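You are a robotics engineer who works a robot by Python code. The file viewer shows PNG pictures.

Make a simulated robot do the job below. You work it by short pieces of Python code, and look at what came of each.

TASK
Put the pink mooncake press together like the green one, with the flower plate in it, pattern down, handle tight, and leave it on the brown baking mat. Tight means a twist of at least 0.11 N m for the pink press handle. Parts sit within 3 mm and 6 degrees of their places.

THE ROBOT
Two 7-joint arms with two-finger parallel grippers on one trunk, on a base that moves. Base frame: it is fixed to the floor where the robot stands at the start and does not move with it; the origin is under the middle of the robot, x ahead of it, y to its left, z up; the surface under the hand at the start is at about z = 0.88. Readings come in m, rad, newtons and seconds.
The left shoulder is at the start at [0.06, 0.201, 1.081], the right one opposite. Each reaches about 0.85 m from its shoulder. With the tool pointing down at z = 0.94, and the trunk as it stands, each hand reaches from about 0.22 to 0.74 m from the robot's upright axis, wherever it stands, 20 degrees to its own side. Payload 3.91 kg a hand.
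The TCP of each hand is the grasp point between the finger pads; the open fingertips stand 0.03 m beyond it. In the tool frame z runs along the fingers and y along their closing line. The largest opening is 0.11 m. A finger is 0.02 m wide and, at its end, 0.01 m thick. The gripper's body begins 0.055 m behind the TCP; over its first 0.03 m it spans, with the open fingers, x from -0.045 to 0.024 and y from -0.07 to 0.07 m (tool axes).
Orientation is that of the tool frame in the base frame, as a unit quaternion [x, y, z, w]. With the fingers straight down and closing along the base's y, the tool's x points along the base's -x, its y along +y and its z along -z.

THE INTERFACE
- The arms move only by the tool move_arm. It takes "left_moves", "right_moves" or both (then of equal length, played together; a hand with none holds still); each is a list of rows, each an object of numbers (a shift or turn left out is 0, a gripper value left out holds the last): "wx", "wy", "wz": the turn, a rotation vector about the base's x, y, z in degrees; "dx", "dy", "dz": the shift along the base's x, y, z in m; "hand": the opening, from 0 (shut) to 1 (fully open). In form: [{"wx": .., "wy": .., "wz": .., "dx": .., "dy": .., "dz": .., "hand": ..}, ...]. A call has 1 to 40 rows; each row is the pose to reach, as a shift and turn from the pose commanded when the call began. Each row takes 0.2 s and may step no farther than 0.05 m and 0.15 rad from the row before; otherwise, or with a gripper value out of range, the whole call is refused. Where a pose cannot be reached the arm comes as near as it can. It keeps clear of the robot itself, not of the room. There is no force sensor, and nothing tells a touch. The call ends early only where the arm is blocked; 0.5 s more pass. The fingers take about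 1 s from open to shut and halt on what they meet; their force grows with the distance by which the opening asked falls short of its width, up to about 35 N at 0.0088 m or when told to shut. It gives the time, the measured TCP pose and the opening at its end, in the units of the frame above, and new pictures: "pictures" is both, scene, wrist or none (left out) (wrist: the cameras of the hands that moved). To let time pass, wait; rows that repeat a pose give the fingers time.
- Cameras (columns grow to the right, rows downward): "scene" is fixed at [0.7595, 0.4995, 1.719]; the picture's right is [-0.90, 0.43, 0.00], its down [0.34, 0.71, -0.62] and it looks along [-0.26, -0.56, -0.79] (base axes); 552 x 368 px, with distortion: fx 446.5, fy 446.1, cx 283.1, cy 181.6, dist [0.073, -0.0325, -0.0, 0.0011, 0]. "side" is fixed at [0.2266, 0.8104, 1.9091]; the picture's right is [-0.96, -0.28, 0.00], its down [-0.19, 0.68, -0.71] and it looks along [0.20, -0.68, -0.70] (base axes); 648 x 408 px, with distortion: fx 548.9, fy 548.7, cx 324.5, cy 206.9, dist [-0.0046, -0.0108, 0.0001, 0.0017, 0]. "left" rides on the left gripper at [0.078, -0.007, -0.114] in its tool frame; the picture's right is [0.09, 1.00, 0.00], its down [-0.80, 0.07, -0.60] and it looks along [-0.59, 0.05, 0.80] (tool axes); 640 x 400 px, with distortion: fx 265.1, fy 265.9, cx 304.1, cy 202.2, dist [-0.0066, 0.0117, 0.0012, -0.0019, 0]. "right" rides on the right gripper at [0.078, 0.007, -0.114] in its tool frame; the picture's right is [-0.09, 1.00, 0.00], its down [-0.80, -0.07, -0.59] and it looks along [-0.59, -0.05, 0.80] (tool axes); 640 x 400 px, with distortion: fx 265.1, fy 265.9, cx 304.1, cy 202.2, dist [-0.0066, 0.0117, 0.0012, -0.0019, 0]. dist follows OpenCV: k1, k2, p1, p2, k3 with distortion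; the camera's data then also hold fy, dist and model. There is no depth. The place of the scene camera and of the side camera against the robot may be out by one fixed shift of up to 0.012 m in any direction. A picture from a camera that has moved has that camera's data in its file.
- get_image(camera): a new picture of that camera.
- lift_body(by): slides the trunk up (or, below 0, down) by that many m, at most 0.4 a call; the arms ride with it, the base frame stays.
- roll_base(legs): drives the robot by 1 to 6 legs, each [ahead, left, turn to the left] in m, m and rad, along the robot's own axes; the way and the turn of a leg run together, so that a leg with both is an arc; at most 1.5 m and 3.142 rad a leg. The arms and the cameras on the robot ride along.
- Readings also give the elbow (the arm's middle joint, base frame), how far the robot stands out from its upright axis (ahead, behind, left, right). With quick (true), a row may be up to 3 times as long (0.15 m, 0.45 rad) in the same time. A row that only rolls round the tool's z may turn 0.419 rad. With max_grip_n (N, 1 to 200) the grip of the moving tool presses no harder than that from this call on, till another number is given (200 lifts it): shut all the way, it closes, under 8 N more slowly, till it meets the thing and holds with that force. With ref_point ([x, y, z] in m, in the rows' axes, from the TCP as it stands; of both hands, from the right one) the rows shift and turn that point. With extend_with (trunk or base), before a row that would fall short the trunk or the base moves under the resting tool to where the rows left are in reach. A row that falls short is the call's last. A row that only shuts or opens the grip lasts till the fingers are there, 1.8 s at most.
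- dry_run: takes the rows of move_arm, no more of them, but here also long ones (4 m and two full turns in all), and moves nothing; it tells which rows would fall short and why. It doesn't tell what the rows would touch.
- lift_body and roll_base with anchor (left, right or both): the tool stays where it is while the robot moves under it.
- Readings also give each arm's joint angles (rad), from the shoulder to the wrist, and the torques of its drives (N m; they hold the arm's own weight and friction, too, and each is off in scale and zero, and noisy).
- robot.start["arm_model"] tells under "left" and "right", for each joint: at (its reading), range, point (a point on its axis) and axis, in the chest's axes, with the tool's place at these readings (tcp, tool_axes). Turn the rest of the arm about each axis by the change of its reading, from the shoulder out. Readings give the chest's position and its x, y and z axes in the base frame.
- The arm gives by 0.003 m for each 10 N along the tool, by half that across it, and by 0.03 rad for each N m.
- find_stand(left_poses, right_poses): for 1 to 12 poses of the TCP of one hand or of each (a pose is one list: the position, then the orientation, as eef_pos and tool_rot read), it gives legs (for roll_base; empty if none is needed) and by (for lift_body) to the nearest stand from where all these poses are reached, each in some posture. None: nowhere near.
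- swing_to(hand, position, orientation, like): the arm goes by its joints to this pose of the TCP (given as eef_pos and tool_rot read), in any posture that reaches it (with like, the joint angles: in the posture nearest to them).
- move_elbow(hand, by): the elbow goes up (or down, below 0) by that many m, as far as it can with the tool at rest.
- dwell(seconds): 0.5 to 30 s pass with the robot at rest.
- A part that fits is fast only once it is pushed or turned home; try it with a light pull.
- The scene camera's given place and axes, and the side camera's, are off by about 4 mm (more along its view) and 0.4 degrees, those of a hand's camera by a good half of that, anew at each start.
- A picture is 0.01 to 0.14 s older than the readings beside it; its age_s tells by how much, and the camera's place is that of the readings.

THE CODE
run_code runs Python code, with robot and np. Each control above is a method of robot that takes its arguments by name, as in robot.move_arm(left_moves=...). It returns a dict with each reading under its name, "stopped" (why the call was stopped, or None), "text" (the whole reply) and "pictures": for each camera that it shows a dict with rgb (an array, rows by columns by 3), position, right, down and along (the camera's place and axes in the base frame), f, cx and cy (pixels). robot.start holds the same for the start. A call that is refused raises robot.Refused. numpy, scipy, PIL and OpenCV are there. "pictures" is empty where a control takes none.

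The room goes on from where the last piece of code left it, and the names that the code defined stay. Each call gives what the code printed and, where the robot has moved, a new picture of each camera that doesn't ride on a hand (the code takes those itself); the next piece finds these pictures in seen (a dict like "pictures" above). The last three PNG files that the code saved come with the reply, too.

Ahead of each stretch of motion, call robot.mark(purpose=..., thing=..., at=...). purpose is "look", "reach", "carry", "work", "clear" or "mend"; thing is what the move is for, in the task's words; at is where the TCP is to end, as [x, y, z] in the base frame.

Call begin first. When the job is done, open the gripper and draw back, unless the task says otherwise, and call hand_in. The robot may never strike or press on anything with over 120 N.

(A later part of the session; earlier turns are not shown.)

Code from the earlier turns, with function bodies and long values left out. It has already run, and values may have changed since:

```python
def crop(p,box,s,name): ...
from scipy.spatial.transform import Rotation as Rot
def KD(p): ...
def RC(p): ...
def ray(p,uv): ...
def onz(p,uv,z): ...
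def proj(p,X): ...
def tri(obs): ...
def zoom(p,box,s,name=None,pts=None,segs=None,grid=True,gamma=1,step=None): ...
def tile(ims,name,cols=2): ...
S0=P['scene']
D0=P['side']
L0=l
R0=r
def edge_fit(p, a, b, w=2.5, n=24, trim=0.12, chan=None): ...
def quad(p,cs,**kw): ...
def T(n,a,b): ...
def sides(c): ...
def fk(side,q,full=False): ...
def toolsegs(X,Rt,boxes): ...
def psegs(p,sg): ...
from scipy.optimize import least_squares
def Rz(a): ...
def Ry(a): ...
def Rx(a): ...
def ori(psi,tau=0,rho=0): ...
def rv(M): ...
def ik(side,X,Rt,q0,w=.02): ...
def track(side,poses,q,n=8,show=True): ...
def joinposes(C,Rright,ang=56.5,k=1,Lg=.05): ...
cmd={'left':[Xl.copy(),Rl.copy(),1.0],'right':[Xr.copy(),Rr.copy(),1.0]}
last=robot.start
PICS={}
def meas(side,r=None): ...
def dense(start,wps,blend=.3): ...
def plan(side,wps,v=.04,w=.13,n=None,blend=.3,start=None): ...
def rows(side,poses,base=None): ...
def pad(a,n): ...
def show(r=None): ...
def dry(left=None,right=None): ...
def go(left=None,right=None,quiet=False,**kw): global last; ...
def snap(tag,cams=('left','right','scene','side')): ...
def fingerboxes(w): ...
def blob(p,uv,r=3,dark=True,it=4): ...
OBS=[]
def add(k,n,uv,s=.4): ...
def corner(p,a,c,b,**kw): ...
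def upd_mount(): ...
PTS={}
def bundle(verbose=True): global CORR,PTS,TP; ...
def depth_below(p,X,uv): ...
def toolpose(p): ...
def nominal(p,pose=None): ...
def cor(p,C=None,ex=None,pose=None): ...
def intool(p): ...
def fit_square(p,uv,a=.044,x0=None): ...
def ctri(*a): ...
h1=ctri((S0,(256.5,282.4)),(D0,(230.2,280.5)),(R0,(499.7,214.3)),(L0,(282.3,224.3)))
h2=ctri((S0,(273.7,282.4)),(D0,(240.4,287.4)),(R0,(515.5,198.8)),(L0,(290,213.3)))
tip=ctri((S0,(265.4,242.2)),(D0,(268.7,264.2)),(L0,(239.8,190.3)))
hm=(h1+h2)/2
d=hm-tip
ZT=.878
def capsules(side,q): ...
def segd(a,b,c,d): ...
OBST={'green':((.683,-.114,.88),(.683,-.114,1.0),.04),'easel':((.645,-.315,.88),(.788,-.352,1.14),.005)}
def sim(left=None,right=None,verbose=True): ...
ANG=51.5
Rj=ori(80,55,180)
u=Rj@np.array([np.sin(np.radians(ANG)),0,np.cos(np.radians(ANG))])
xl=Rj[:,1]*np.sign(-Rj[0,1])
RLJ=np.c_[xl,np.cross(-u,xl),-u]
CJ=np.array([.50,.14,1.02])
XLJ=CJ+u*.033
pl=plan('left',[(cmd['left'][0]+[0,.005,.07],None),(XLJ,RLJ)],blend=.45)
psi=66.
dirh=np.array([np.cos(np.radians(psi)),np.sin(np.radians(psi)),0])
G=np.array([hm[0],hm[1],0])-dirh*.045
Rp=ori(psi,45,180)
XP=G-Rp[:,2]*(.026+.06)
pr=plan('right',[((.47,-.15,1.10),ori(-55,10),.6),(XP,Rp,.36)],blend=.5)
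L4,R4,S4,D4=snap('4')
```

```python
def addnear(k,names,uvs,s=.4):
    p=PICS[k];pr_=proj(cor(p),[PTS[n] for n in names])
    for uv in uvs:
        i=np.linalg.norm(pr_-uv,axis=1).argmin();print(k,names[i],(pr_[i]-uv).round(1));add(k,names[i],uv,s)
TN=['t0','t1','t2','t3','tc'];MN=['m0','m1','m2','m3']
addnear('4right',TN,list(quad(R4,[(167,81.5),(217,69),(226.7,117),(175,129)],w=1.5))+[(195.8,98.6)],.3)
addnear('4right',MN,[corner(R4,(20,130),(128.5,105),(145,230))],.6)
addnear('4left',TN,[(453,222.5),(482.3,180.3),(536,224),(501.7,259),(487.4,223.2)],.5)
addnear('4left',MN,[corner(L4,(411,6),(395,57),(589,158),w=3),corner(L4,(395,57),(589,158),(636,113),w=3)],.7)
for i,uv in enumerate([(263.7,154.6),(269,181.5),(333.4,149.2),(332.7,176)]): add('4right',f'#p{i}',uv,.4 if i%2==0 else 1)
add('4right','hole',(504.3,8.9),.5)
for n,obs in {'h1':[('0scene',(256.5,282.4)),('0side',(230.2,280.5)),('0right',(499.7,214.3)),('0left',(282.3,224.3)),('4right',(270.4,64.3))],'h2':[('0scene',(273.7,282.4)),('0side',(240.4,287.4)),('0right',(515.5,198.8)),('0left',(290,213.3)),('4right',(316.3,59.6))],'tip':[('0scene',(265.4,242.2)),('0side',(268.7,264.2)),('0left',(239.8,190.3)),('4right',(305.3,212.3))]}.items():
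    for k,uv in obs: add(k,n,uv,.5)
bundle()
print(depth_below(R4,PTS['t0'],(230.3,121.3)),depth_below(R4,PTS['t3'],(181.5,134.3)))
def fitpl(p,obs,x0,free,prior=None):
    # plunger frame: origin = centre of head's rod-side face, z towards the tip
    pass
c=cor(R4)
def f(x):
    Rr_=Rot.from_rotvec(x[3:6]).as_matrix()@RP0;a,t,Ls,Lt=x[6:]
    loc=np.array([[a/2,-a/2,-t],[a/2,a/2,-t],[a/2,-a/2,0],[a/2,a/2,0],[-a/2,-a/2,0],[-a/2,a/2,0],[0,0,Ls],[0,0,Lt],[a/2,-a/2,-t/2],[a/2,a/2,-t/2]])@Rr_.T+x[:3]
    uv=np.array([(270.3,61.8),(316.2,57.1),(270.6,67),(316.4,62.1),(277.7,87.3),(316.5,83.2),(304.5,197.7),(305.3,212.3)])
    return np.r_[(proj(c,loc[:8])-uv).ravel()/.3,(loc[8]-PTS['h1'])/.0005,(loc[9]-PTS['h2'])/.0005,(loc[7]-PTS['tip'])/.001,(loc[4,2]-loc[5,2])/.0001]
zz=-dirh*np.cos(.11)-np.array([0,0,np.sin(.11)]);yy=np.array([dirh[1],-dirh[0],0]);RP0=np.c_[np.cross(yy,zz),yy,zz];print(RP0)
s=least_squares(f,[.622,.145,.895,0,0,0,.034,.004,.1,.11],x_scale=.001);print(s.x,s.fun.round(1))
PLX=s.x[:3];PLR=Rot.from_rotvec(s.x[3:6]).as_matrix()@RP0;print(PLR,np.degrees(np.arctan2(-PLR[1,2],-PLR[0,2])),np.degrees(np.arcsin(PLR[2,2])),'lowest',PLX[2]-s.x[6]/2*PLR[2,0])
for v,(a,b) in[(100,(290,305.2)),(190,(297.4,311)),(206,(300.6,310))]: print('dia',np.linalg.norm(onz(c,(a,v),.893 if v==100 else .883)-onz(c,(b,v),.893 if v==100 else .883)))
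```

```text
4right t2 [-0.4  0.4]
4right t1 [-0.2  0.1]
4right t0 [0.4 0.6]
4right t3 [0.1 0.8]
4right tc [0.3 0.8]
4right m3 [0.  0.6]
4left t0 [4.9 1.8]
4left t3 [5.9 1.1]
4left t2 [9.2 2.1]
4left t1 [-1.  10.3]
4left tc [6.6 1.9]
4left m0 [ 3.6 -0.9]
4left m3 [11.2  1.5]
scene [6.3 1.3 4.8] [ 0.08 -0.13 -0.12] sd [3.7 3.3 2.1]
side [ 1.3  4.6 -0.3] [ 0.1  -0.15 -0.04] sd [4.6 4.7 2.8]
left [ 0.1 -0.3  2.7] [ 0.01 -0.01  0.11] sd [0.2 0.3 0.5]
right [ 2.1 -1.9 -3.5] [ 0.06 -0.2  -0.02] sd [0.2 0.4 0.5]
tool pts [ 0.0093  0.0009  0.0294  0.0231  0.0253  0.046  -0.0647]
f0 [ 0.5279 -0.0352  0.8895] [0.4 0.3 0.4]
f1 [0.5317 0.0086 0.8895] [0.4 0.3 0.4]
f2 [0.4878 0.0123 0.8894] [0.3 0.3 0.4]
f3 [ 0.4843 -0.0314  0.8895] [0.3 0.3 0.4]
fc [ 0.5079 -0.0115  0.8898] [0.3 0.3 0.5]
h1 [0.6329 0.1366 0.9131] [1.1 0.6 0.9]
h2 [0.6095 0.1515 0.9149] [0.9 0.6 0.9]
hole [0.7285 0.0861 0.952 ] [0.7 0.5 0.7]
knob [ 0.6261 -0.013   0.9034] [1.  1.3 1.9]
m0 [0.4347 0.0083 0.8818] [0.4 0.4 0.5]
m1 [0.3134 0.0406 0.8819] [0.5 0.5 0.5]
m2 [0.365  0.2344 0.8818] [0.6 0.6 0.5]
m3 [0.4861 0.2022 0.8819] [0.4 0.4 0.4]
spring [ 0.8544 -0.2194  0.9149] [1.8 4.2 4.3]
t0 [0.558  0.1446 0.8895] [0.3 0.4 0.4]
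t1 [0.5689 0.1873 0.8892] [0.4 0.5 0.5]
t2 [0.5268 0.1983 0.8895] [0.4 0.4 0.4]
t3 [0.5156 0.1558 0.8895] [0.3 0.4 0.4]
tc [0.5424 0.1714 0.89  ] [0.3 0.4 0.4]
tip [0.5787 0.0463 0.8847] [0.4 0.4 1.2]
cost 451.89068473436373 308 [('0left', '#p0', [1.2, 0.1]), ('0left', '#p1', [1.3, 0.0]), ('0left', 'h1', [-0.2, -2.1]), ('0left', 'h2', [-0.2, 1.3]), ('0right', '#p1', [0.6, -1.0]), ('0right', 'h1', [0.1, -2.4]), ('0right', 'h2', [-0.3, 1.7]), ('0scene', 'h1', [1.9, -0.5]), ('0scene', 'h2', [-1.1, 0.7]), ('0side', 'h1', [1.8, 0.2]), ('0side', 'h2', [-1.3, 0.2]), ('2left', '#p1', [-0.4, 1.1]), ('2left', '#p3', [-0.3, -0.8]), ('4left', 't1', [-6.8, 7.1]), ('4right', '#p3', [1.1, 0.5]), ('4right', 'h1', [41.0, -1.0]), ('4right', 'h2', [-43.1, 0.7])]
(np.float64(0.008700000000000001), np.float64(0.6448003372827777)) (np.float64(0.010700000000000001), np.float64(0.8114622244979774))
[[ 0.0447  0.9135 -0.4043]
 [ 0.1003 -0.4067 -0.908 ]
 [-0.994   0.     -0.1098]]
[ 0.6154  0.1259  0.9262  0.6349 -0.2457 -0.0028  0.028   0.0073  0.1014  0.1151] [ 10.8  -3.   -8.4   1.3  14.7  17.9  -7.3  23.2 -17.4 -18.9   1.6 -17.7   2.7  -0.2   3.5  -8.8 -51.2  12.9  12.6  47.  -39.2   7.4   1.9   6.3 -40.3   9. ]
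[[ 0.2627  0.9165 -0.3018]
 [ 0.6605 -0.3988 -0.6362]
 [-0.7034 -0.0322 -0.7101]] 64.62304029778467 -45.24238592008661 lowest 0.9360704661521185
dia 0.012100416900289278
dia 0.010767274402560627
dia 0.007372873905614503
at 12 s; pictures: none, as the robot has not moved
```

```python
OBS=[o for o in OBS if not(o[0]=='4left' and o[1]=='t1') and not(o[0]=='4right' and o[1] in('h1','h2'))]
add('4right','h2',(270.4,64.3),.4);add('4right','h1',(316.3,59.6),.4)
bundle()
c=cor(R4)
def f(x):
    Rr_=Rot.from_rotvec(x[3:6]).as_matrix()@RP0;a,t,Ls,Lt=x[6:]
    loc=np.array([[-a/2,-a/2,-t],[-a/2,a/2,-t],[-a/2,-a/2,0],[-a/2,a/2,0],[a/2,-a/2,0],[a/2,a/2,0],[0,0,Ls],[0,0,Lt],[-a/2,-a/2,-t/2],[-a/2,a/2,-t/2]])@Rr_.T+x[:3]
    uv=np.array([(270.3,61.8),(316.2,57.1),(270.6,67),(316.4,62.1),(277.7,87.3),(316.5,83.2),(304.5,197.7),(305.3,212.3)])
    return np.r_[(proj(c,loc[:8])-uv).ravel()/.3,(loc[8]-PTS['h2'])/.0005,(loc[9]-PTS['h1'])/.0005,(loc[7]-PTS['tip'])/.001,(loc[4,2]-loc[5,2])/.0001]
s=least_squares(f,[.622,.145,.895,0,0,0,.034,.004,.1,.11],x_scale=.001);print(s.x,s.fun.round(1))
PLX=s.x[:3];PLR=Rot.from_rotvec(s.x[3:6]).as_matrix()@RP0;print(PLR,np.degrees(np.arctan2(-PLR[1,2],-PLR[0,2])),np.degrees(np.arcsin(PLR[2,2])),'lowest',PLX[2]+s.x[6]/2*PLR[2,0])
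print(depth_below(R4,PTS['t0'],(230.3,121.3)),depth_below(R4,PTS['t3'],(181.5,134.3)))
```

```text
scene [6.5 1.  4.4] [ 0.09 -0.12 -0.12] sd [3.6 3.3 2.1]
side [ 2.1  4.5 -0.7] [ 0.1  -0.12 -0.06] sd [4.5 4.6 2.7]
left [ 0.1 -0.3  2.6] [ 0.03 -0.01  0.12] sd [0.2 0.3 0.5]
right [ 2.  -1.9 -3.5] [ 0.07 -0.2  -0.03] sd [0.2 0.4 0.5]
tool pts [ 0.0093  0.0009  0.0294  0.0233  0.0253  0.046  -0.0648]
f0 [ 0.5279 -0.0351  0.8897] [0.4 0.3 0.4]
f1 [0.5317 0.0086 0.8896] [0.4 0.3 0.4]
f2 [0.4878 0.0123 0.8896] [0.3 0.3 0.4]
f3 [ 0.4842 -0.0314  0.8896] [0.3 0.3 0.4]
fc [ 0.5079 -0.0115  0.8899] [0.3 0.3 0.5]
h1 [0.6371 0.137  0.9142] [0.5 0.5 0.8]
h2 [0.6065 0.1506 0.9141] [0.4 0.6 0.7]
hole [0.7285 0.0862 0.9521] [0.7 0.5 0.7]
knob [ 0.6261 -0.013   0.9035] [0.9 1.3 1.9]
m0 [0.4347 0.0083 0.8818] [0.4 0.4 0.5]
m1 [0.3134 0.0406 0.8819] [0.5 0.5 0.5]
m2 [0.3649 0.2344 0.8819] [0.5 0.6 0.5]
m3 [0.4861 0.2022 0.8819] [0.4 0.4 0.4]
spring [ 0.8546 -0.2195  0.915 ] [1.8 4.2 4.2]
t0 [0.558  0.1446 0.8896] [0.3 0.4 0.4]
t1 [0.5692 0.1872 0.8896] [0.4 0.5 0.4]
t2 [0.5268 0.1983 0.8896] [0.4 0.4 0.4]
t3 [0.5156 0.1559 0.8896] [0.3 0.4 0.4]
tc [0.5424 0.1715 0.8901] [0.3 0.4 0.4]
tip [0.5787 0.0464 0.8849] [0.4 0.4 1.2]
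cost 38.98658076733412 306 [('0left', '#p0', [1.2, 0.1]), ('0left', '#p1', [1.3, -0.0]), ('0right', '#p1', [0.7, -0.9]), ('2left', '#p1', [-0.4, 1.1]), ('2left', '#p3', [-0.3, -0.8]), ('4right', '#p3', [1.2, 0.5])]
[ 0.622   0.1437  0.8973  0.0146 -0.0069  0.0013  0.0333  0.0036  0.0961  0.1075] [-0.1 -0.2 -0.9  0.1  0.1 -1.1 -0.3  0.  -0.1 -0.1  0.5  1.1 -0.3  0.   0.6 -0.1  0.4 -0.9 -0.1  0.2 -0.6 -0.2  0.1 -0.2 -1.1 -0.1]
[[ 0.0514  0.9141 -0.4023]
 [ 0.1149 -0.4055 -0.9068]
 [-0.9921  0.0004 -0.1258]] 66.07754466277117 -7.2291730113500225 lowest 0.8807864919372799
(np.float64(0.0088), np.float64(0.6627821948142211)) (np.float64(0.0108), np.float64(0.8171268889122923))
at 12 s; pictures: none, as the robot has not moved
```

```python
ZT=.8805
G=PLX+PLR[:,2]*.040;Rp=ori(66.08,45,180)
XG=G-Rp[:,2]*.0252
Xm,Rm=toolpose(R4);e=Xm-cmd['right'][0];print('track err',e,'lowest',(XG+Rp@np.array([-.0095,0,.0297]))[2])
XGc=XG-e*.7
robot.mark(purpose='reach',thing='plunger of the pink press',at=XG.tolist())
g=plan('right',[(XGc,Rp,.25)],v=.02)
go(right=g)
R5,=snap('5',['right']);print(toolpose(R5)[0]-XG)
zoom(R5,(200,30,420,250),5,'a.png',pts=proj(cor(R5),[PTS['h1'],PTS['h2'],G,PLX]))
```

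```text
track err [0.0013 0.0003 0.0001] lowest 0.8823819138977799
t 13.8 stopped None
left  [0.5059 0.1701 1.0287] err mm [ 0.4 -1.1 -0.7] deg [-0.27 -0.03  0.16] w 0.0431 
      q [0.67, 0.878, 0.621, 1.374, 0.403, 1.396, -0.435] tq [-3.42, -19.49, 4.28, -2.29, 0.9, 0.58, 0.07] elb [0.2654, 0.4305, 1.2285]
right [0.5968 0.0907 0.9089] err mm [-1.  -0.2 -1.1] deg [-0.2   0.05 -0.19] w 0.0271 
      q [-0.148, 1.086, 0.23, 1.377, 0.297, 0.319, 1.887] tq [-7.88, -12.31, 2.2, -6.36, 0.26, -0.22, -0.02] elb [0.3565, -0.2157, 1.2444]
chest [0.0023, 0.0011, 1.0813] [-0.0013, 0.0034, -0.0]
[-0.0012  0.0003 -0.0004]
at 14 s; pictures: scene, side, a.png
```

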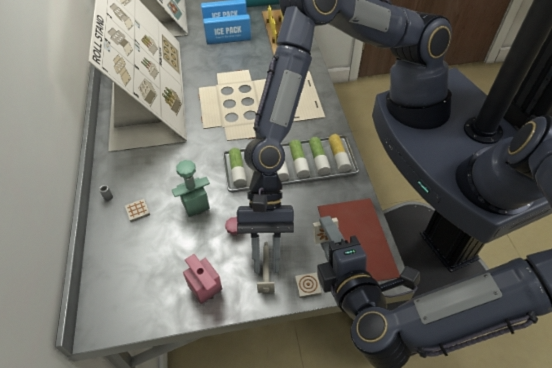

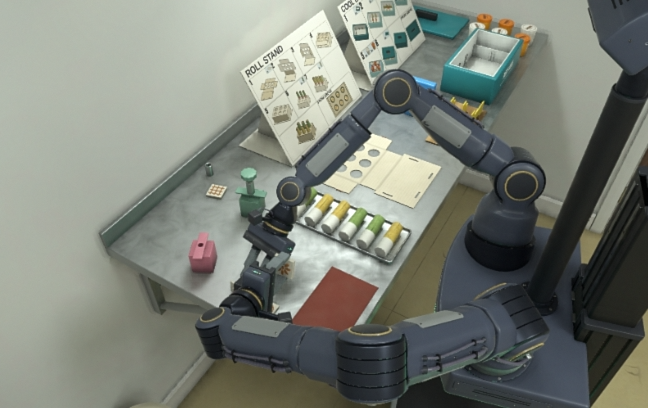

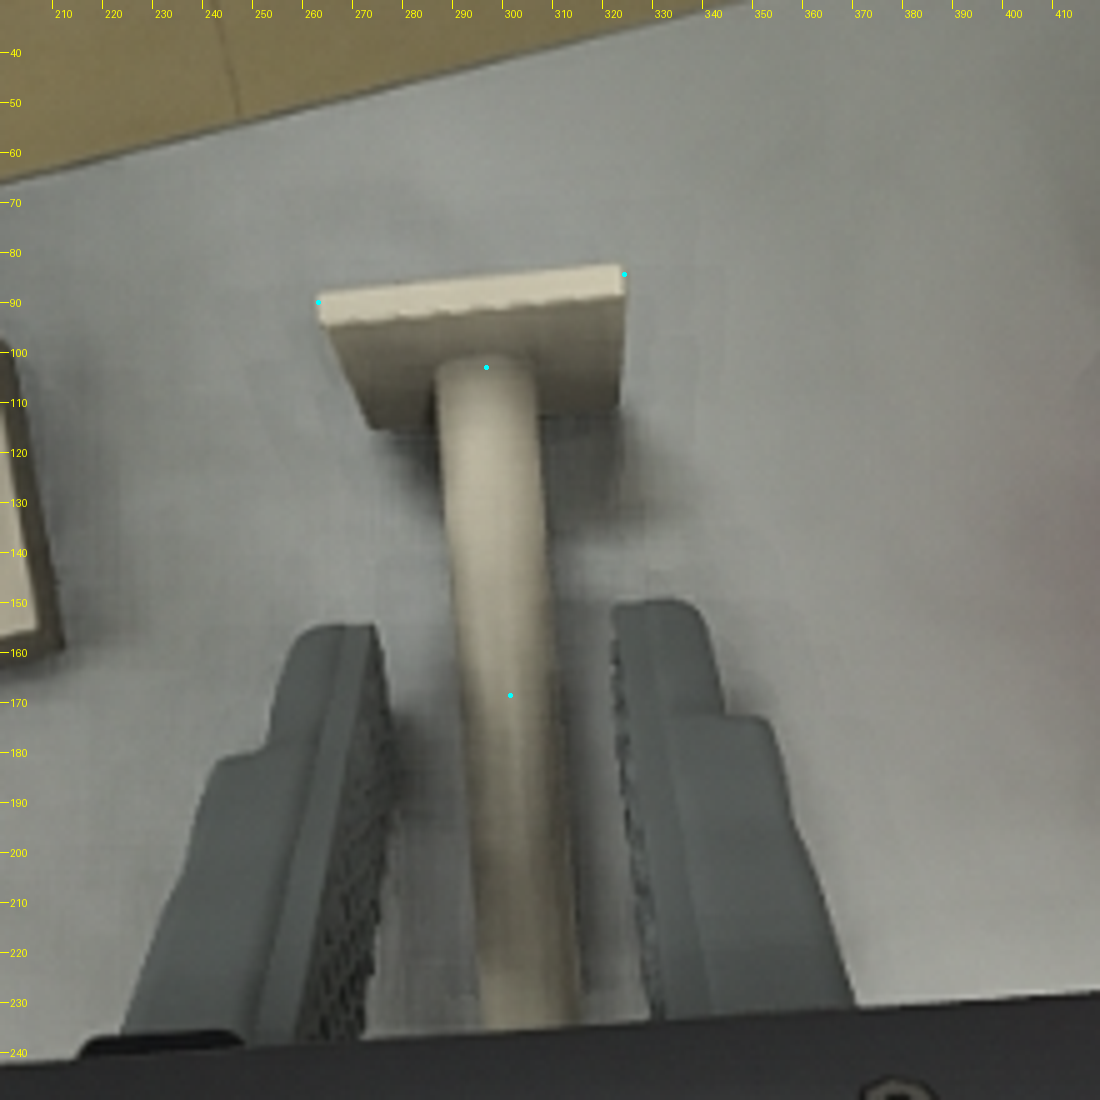

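```python
X=cmd['right'][0]+Rp[:,1]*.0008
go(right=[(X,Rp,.2),(X,Rp,0.)],quiet=True);print(last['right_width'])
R6,=snap('6',['right'])
ANG=52.2;aT=np.array([np.sin(np.radians(ANG)),0,np.cos(np.radians(ANG))]);GT=np.array([0,0,.0255])
Rj=ori(80,55.7,180);u=Rj@aT;print(u)
XPJ=CJ-u*(.049+.05)-Rj@GT
if .006<last['right_width']<.014:
    robot.mark(purpose='carry',thing='plunger to the back of the flower plate',at=XPJ.tolist())
    pr=plan('right',[(X+[-.01,-.02,.06],None),(XPJ,Rj)],blend=.5,v=.03)
    sim(None,pr)
    go(right=pr)
L7,R7,S7,D7=snap('7')
tile([zoom(R7,(160,0,460,240),4),zoom(L7,(160,40,460,260),4)],'a.png',1)
```

```text
0.0102
[0.1652 0.9371 0.3074]
arm-arm mm [56 59 63 58 61 72 83 89] {'green': 59, 'easel': 281, 'table': 12} {'left': array([ 0.67,  0.88,  0.62,  1.37,  0.4 ,  1.4 , -0.44]), 'right': array([0.29, 0.77, 0.64, 1.83, 0.37, 0.42, 1.53])}
t 16.8 stopped None
left  [0.5059 0.1697 1.0287] err mm [ 0.4 -1.5 -0.7] deg [-0.27 -0.03  0.16] w 0.0431 
      q [0.67, 0.88, 0.621, 1.372, 0.403, 1.396, -0.435] tq [-3.47, -19.7, 4.29, -2.22, 0.9, 0.56, 0.08] elb [0.2654, 0.4305, 1.2285]
right [0.4802 0.0263 1.0043] err mm [ 0.2 -0.2  0.4] deg [-0.21 -0.01 -0.02] w 0.0102 
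      q [0.314, 0.777, 0.672, 1.841, 0.314, 0.4, 1.58] tq [-6.53, -9.34, 3.3, -5.04, 0.37, 0.0, 0.01] elb [0.2825, -0.3508, 1.2827]
chest [0.002, 0.0007, 1.0816] [-0.0013, 0.0034, -0.0]
at 17 s; pictures: scene, side, a.png
```

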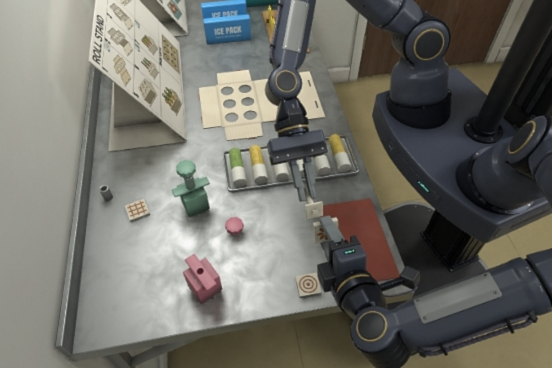

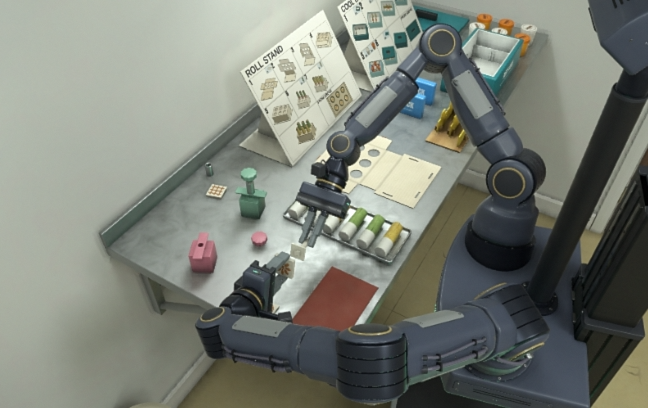

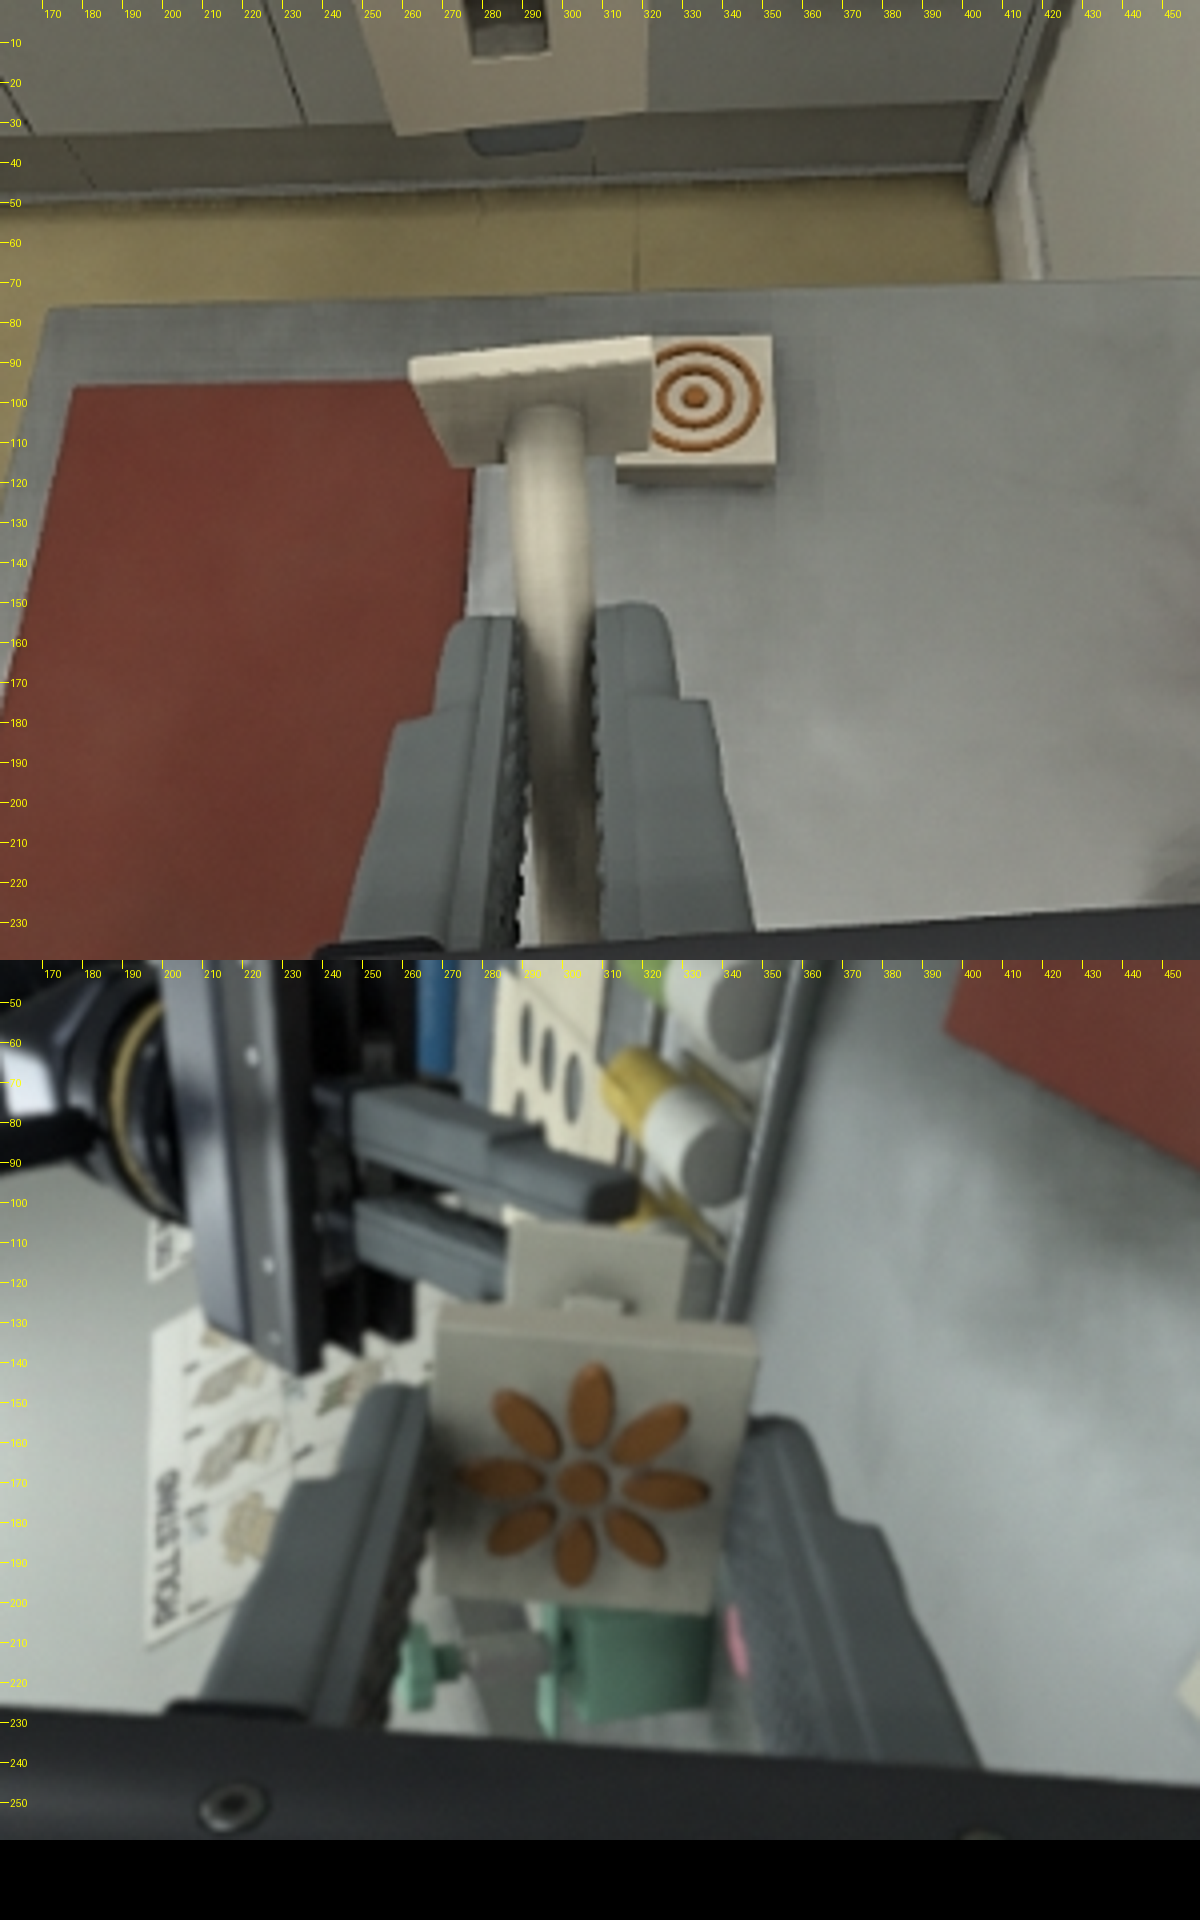

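```python
tile([zoom(R7,(240,0,330,45),14),zoom(R7,(250,76,340,125),14)],'a.png',1)
tile([zoom(L7,(262,96,357,146),13,gamma=1.2),zoom(L7,(258,165,353,215),13)],'b.png',1)
tile([zoom(S7,(298,192,343,247),14),zoom(D7,(272,232,317,287),14)],'c.png')
```

```text
at 17 s; pictures: a.png, b.png, c.png
```

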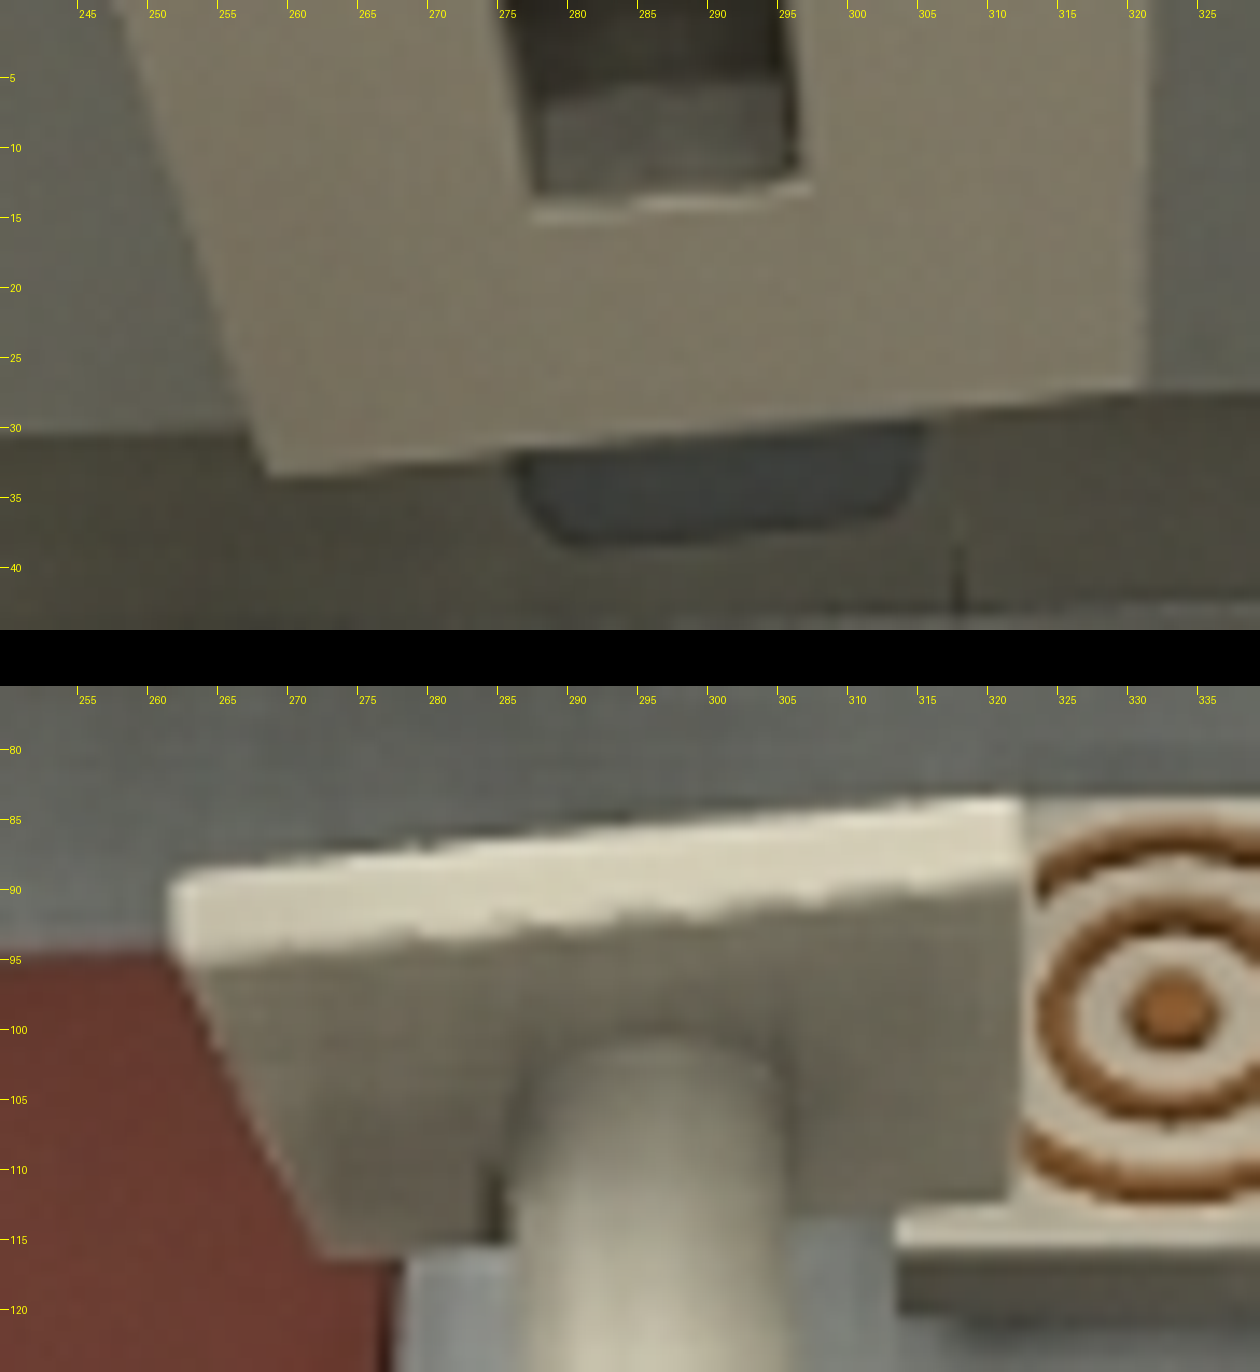

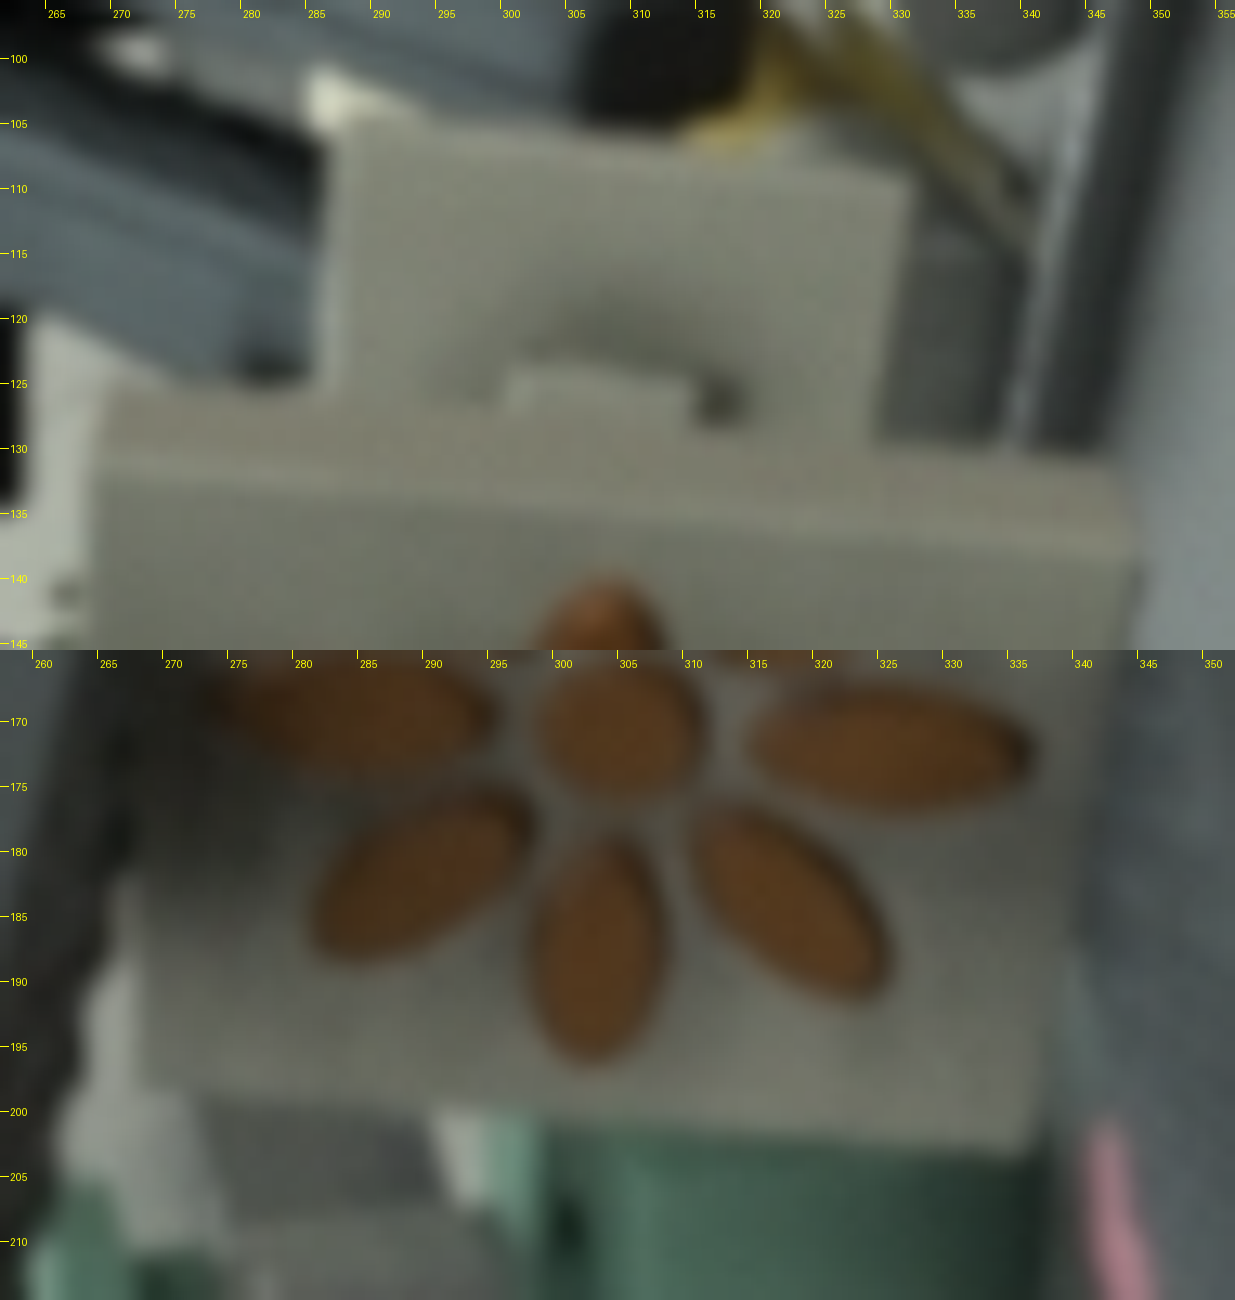

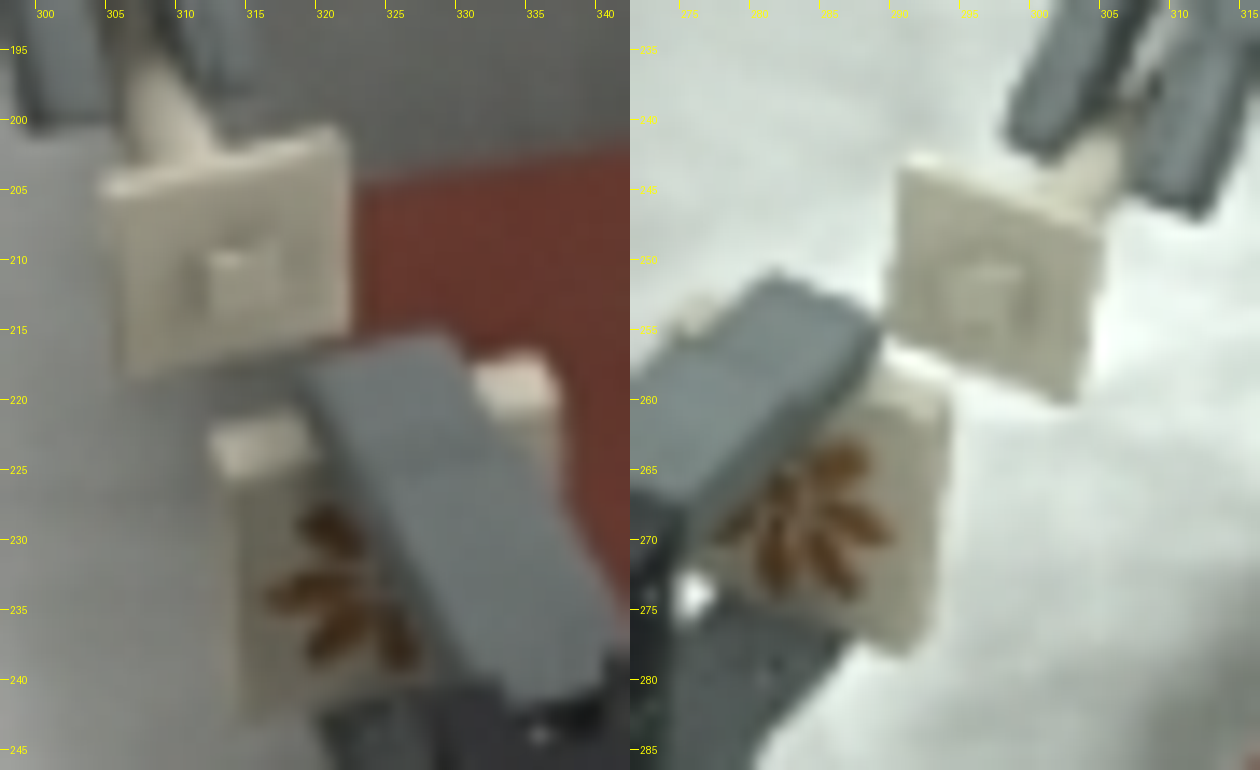

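```python
def Tm(X,Rt): M=np.eye(4);M[:3,:3]=Rt;M[:3,3]=X;return M
def dT(x): return Tm(x[:3],Rot.from_rotvec(x[3:6]).as_matrix())
def ap(M,v): return np.array(v,float)@M[:3,:3].T+M[:3,3]
inv=np.linalg.inv
upT=np.array([aT[2],0,-aT[0]])
# plunger in right tool from the pick-up geometry
X5,R5_=toolpose(R6);H0=inv(Tm(X5,R5_))@Tm(PLX-PLR[:,2]*.0036,np.c_[-PLR[:,0],PLR[:,1],-PLR[:,2]]);print(H0,np.degrees(np.arctan2(H0[0,2],H0[2,2])))
a_=np.arctan2(H0[0,2],H0[2,2]);H0[:3,:3]=Ry(np.degrees(a_));H0[1,3]=0
B0=Tm([-.001,0,.0318],np.c_[[0,-1,0],[-1,0,0],[0,0,-1]])
JO={'7':dict(R=R7,L=L7,obs=[
 ('R','h',(1,-1,0),(261.5,89.0)),('R','h',(1,1,0),(322.2,83.1)),('R','h',(1,-1,-1),(262,95.7)),('R','h',(1,1,-1),(322.6,89.2)),('R','h',(-1,-1,-1),(272.3,116.6)),('R','h',(-1,1,-1),(321.3,112.7)),
 ('R','b',(-1,-1,0),(258.5,33.7)),('R','b',(-1,1,0),(321,27.4)),('R','s',(-1,-1,0),(277.2,15.5)),('R','s',(-1,1,0),(297.6,13.3)),
 ('L','h',(1,-1,0),(286.6,106.3)),('L','h',(-1,-1,0),(331.7,109.7)),('L','h',(1,-1,-1),(287,104.2)),
 ('L','b',(1,-1,1),(268.4,131.6)),('L','b',(-1,-1,1),(349.6,137.8)),('L','b',(1,1,1),(267.3,198.7)),('L','b',(-1,1,1),(336.5,203.6)),('L','b',(1,-1,0),(269.5,124.9)),('L','b',(-1,-1,0),(347.3,131)),
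 ('L','p',(1,-1,0),(300.6,123.4)),('L','p',(-1,-1,0),(315,124.7))])}
def joinfit(keys,verbose=True):
    global HJ,BJ,DIM,REL
    def unpack(x): return H0@dT(x[:6]),B0@dT(x[6:12]),x[12:18],x[18:24],x[24:30],x[30:36],x[36:].reshape(-1,6)
    def frames(k,H,B,e0,e):
        TR=Tm(*toolpose(JO[k]['R']));TL=Tm(*toolpose(JO[k]['L']))@dT(e0+e);return TR,TL
    def res(x,det=False):
        H,B,dm,cl,cr,e0,E=unpack(x);r=[];dd=[]
        for k,e in zip(keys,E):
            TR,TL=frames(k,H,B,e0,e)
            cam={'R':cor(JO[k]['R'],ex=cr,pose=(TR[:3,3],TR[:3,:3])),'L':cor(JO[k]['L'],ex=cl,pose=(TL[:3,3],TL[:3,:3]))}
            for c_,part,v,uv in JO[k]['obs']:
                sc={'h':(dm[0]/2,dm[0]/2,dm[1]),'b':(dm[2]/2,dm[2]/2,dm[3]),'s':(dm[4]/2,dm[4]/2,1),'p':(dm[5]/2,dm[5]/2,1)}[part]
                d=proj(cam[c_],ap(TR@H if part in'hp' else TL@B,np.array(v)*sc))[0]-uv;r.append(d/.35);dd.append((k,c_,part,v,d.round(1).tolist()))
            r.append(e/np.array([.0005]*3+[.002]*3))
        if det: return dd
        r+=[x[:6]/[.001,.0004,.001,.005,.01,.02],x[6:12]/[.0004,.002,.002,.02,.01,.005],(dm-[.0336,.0038,.0438,.0098,.013,.011])/[.0004,.0005,.0003,.0007,.002,.002],cl/[.0002,.0003,.0006,.001,.001,.001],cr/[.0002,.0004,.0006,.001,.001,.001],e0/np.array([.001]*3+[.003]*3)]
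        return np.concatenate(r)
    x0=np.zeros(36+6*len(keys));x0[12:18]=[.0336,.0038,.0438,.0098,.013,.011]
    s=least_squares(res,x0,x_scale=.001,loss='soft_l1',f_scale=2);HJ,BJ,DIM,cl,cr,e0,E=unpack(s.x);REL={}
    print('dims',DIM*1e3,'cost',round(s.cost,1),'dH',s.x[:6],'dB',s.x[6:12],[d for d in res(s.x,True) if max(map(abs,d[4]))>.6])
    C_=np.linalg.inv(s.jac.T@s.jac)
    for i,k in enumerate(keys):
        def rel(x):
            H,B,dm,cl,cr,e0,E=unpack(x);TR,TL=frames(k,H,B,e0,E[i]);return inv(TR@H)@TL@B
        M=rel(s.x);REL[k]=M;J=np.array([(rel(s.x+1e-6*v)[:3,3]-M[:3,3])/1e-6 for v in np.eye(len(x0))]).T
        print(k,'plate in plunger frame mm',(M[:3,3]*1e3).round(2),'deg',np.degrees(rv(M[:3,:3])).round(2),'sd',(np.sqrt(np.diag(J@C_@J.T))*1e3).round(2))
upd_mount();joinfit(['7'])
```

```text
[[ 0.6149  0.0016  0.7886  0.0347]
 [-0.0006  1.     -0.0015  0.0003]
 [-0.7886  0.0005  0.6149  0.052 ]
 [ 0.      0.      0.      1.    ]] 52.05851621824497
dims [33.5393  3.7372 43.6225  9.3325 13.2542 10.2406] cost 20.4 dH [-0.0003 -0.0002 -0.0004  0.0033 -0.0039  0.0049] dB [ 0.     -0.0011  0.0013  0.0071 -0.0041  0.003 ] [('7', 'L', 'p', (1, -1, 0), [0.6, -0.7]), ('7', 'L', 'p', (-1, -1, 0), [-0.6, -0.7])]
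7 plate in plunger frame mm [ 0.9  -0.82 57.4 ] deg [ 0.   -1.09 -0.06] sd [0.45 0.3  0.36]
at 17 s; pictures: none, as the robot has not moved
```

```python
def join_target(M,gap,k=1.):
    TR=Tm(cmd['right'][0],cmd['right'][1])
    T_=TR@HJ@M@Tm([0,0,-gap],np.eye(3))@inv(HJ)
    return T_[:3,3],T_[:3,:3]
X,Rt=join_target(REL['7'],.012)
robot.mark(purpose='carry',thing='plunger peg to the socket of the flower plate',at=X.tolist())
go(right=plan('right',[(X,Rt)],v=.015))
L8,R8=snap('8',['left','right'])
tile([zoom(R8,(235,25,345,125),12),zoom(L8,(255,100,365,150),12)],'a.png',1)
```

```text
t 18.3 stopped None
left  [0.5059 0.1699 1.0287] err mm [ 0.4 -1.3 -0.7] deg [-0.27 -0.03  0.16] w 0.0431 
      q [0.67, 0.88, 0.621, 1.374, 0.403, 1.396, -0.435] tq [-3.4, -19.54, 4.24, -2.27, 0.9, 0.6, 0.07] elb [0.2654, 0.4305, 1.2285]
right [0.486  0.0687 1.0209] err mm [-0.5 -0.3  1. ] deg [ 0.36  0.16 -0.15] w 0.0102 
      q [0.145, 0.784, 0.606, 1.768, 0.325, 0.391, 1.679] tq [-6.1, -9.93, 3.07, -5.47, 0.35, -0.19, -0.01] elb [0.2979, -0.3173, 1.2934]
chest [0.0021, 0.0009, 1.0816] [-0.0013, 0.0034, -0.0]
at 18 s; pictures: scene, side
```

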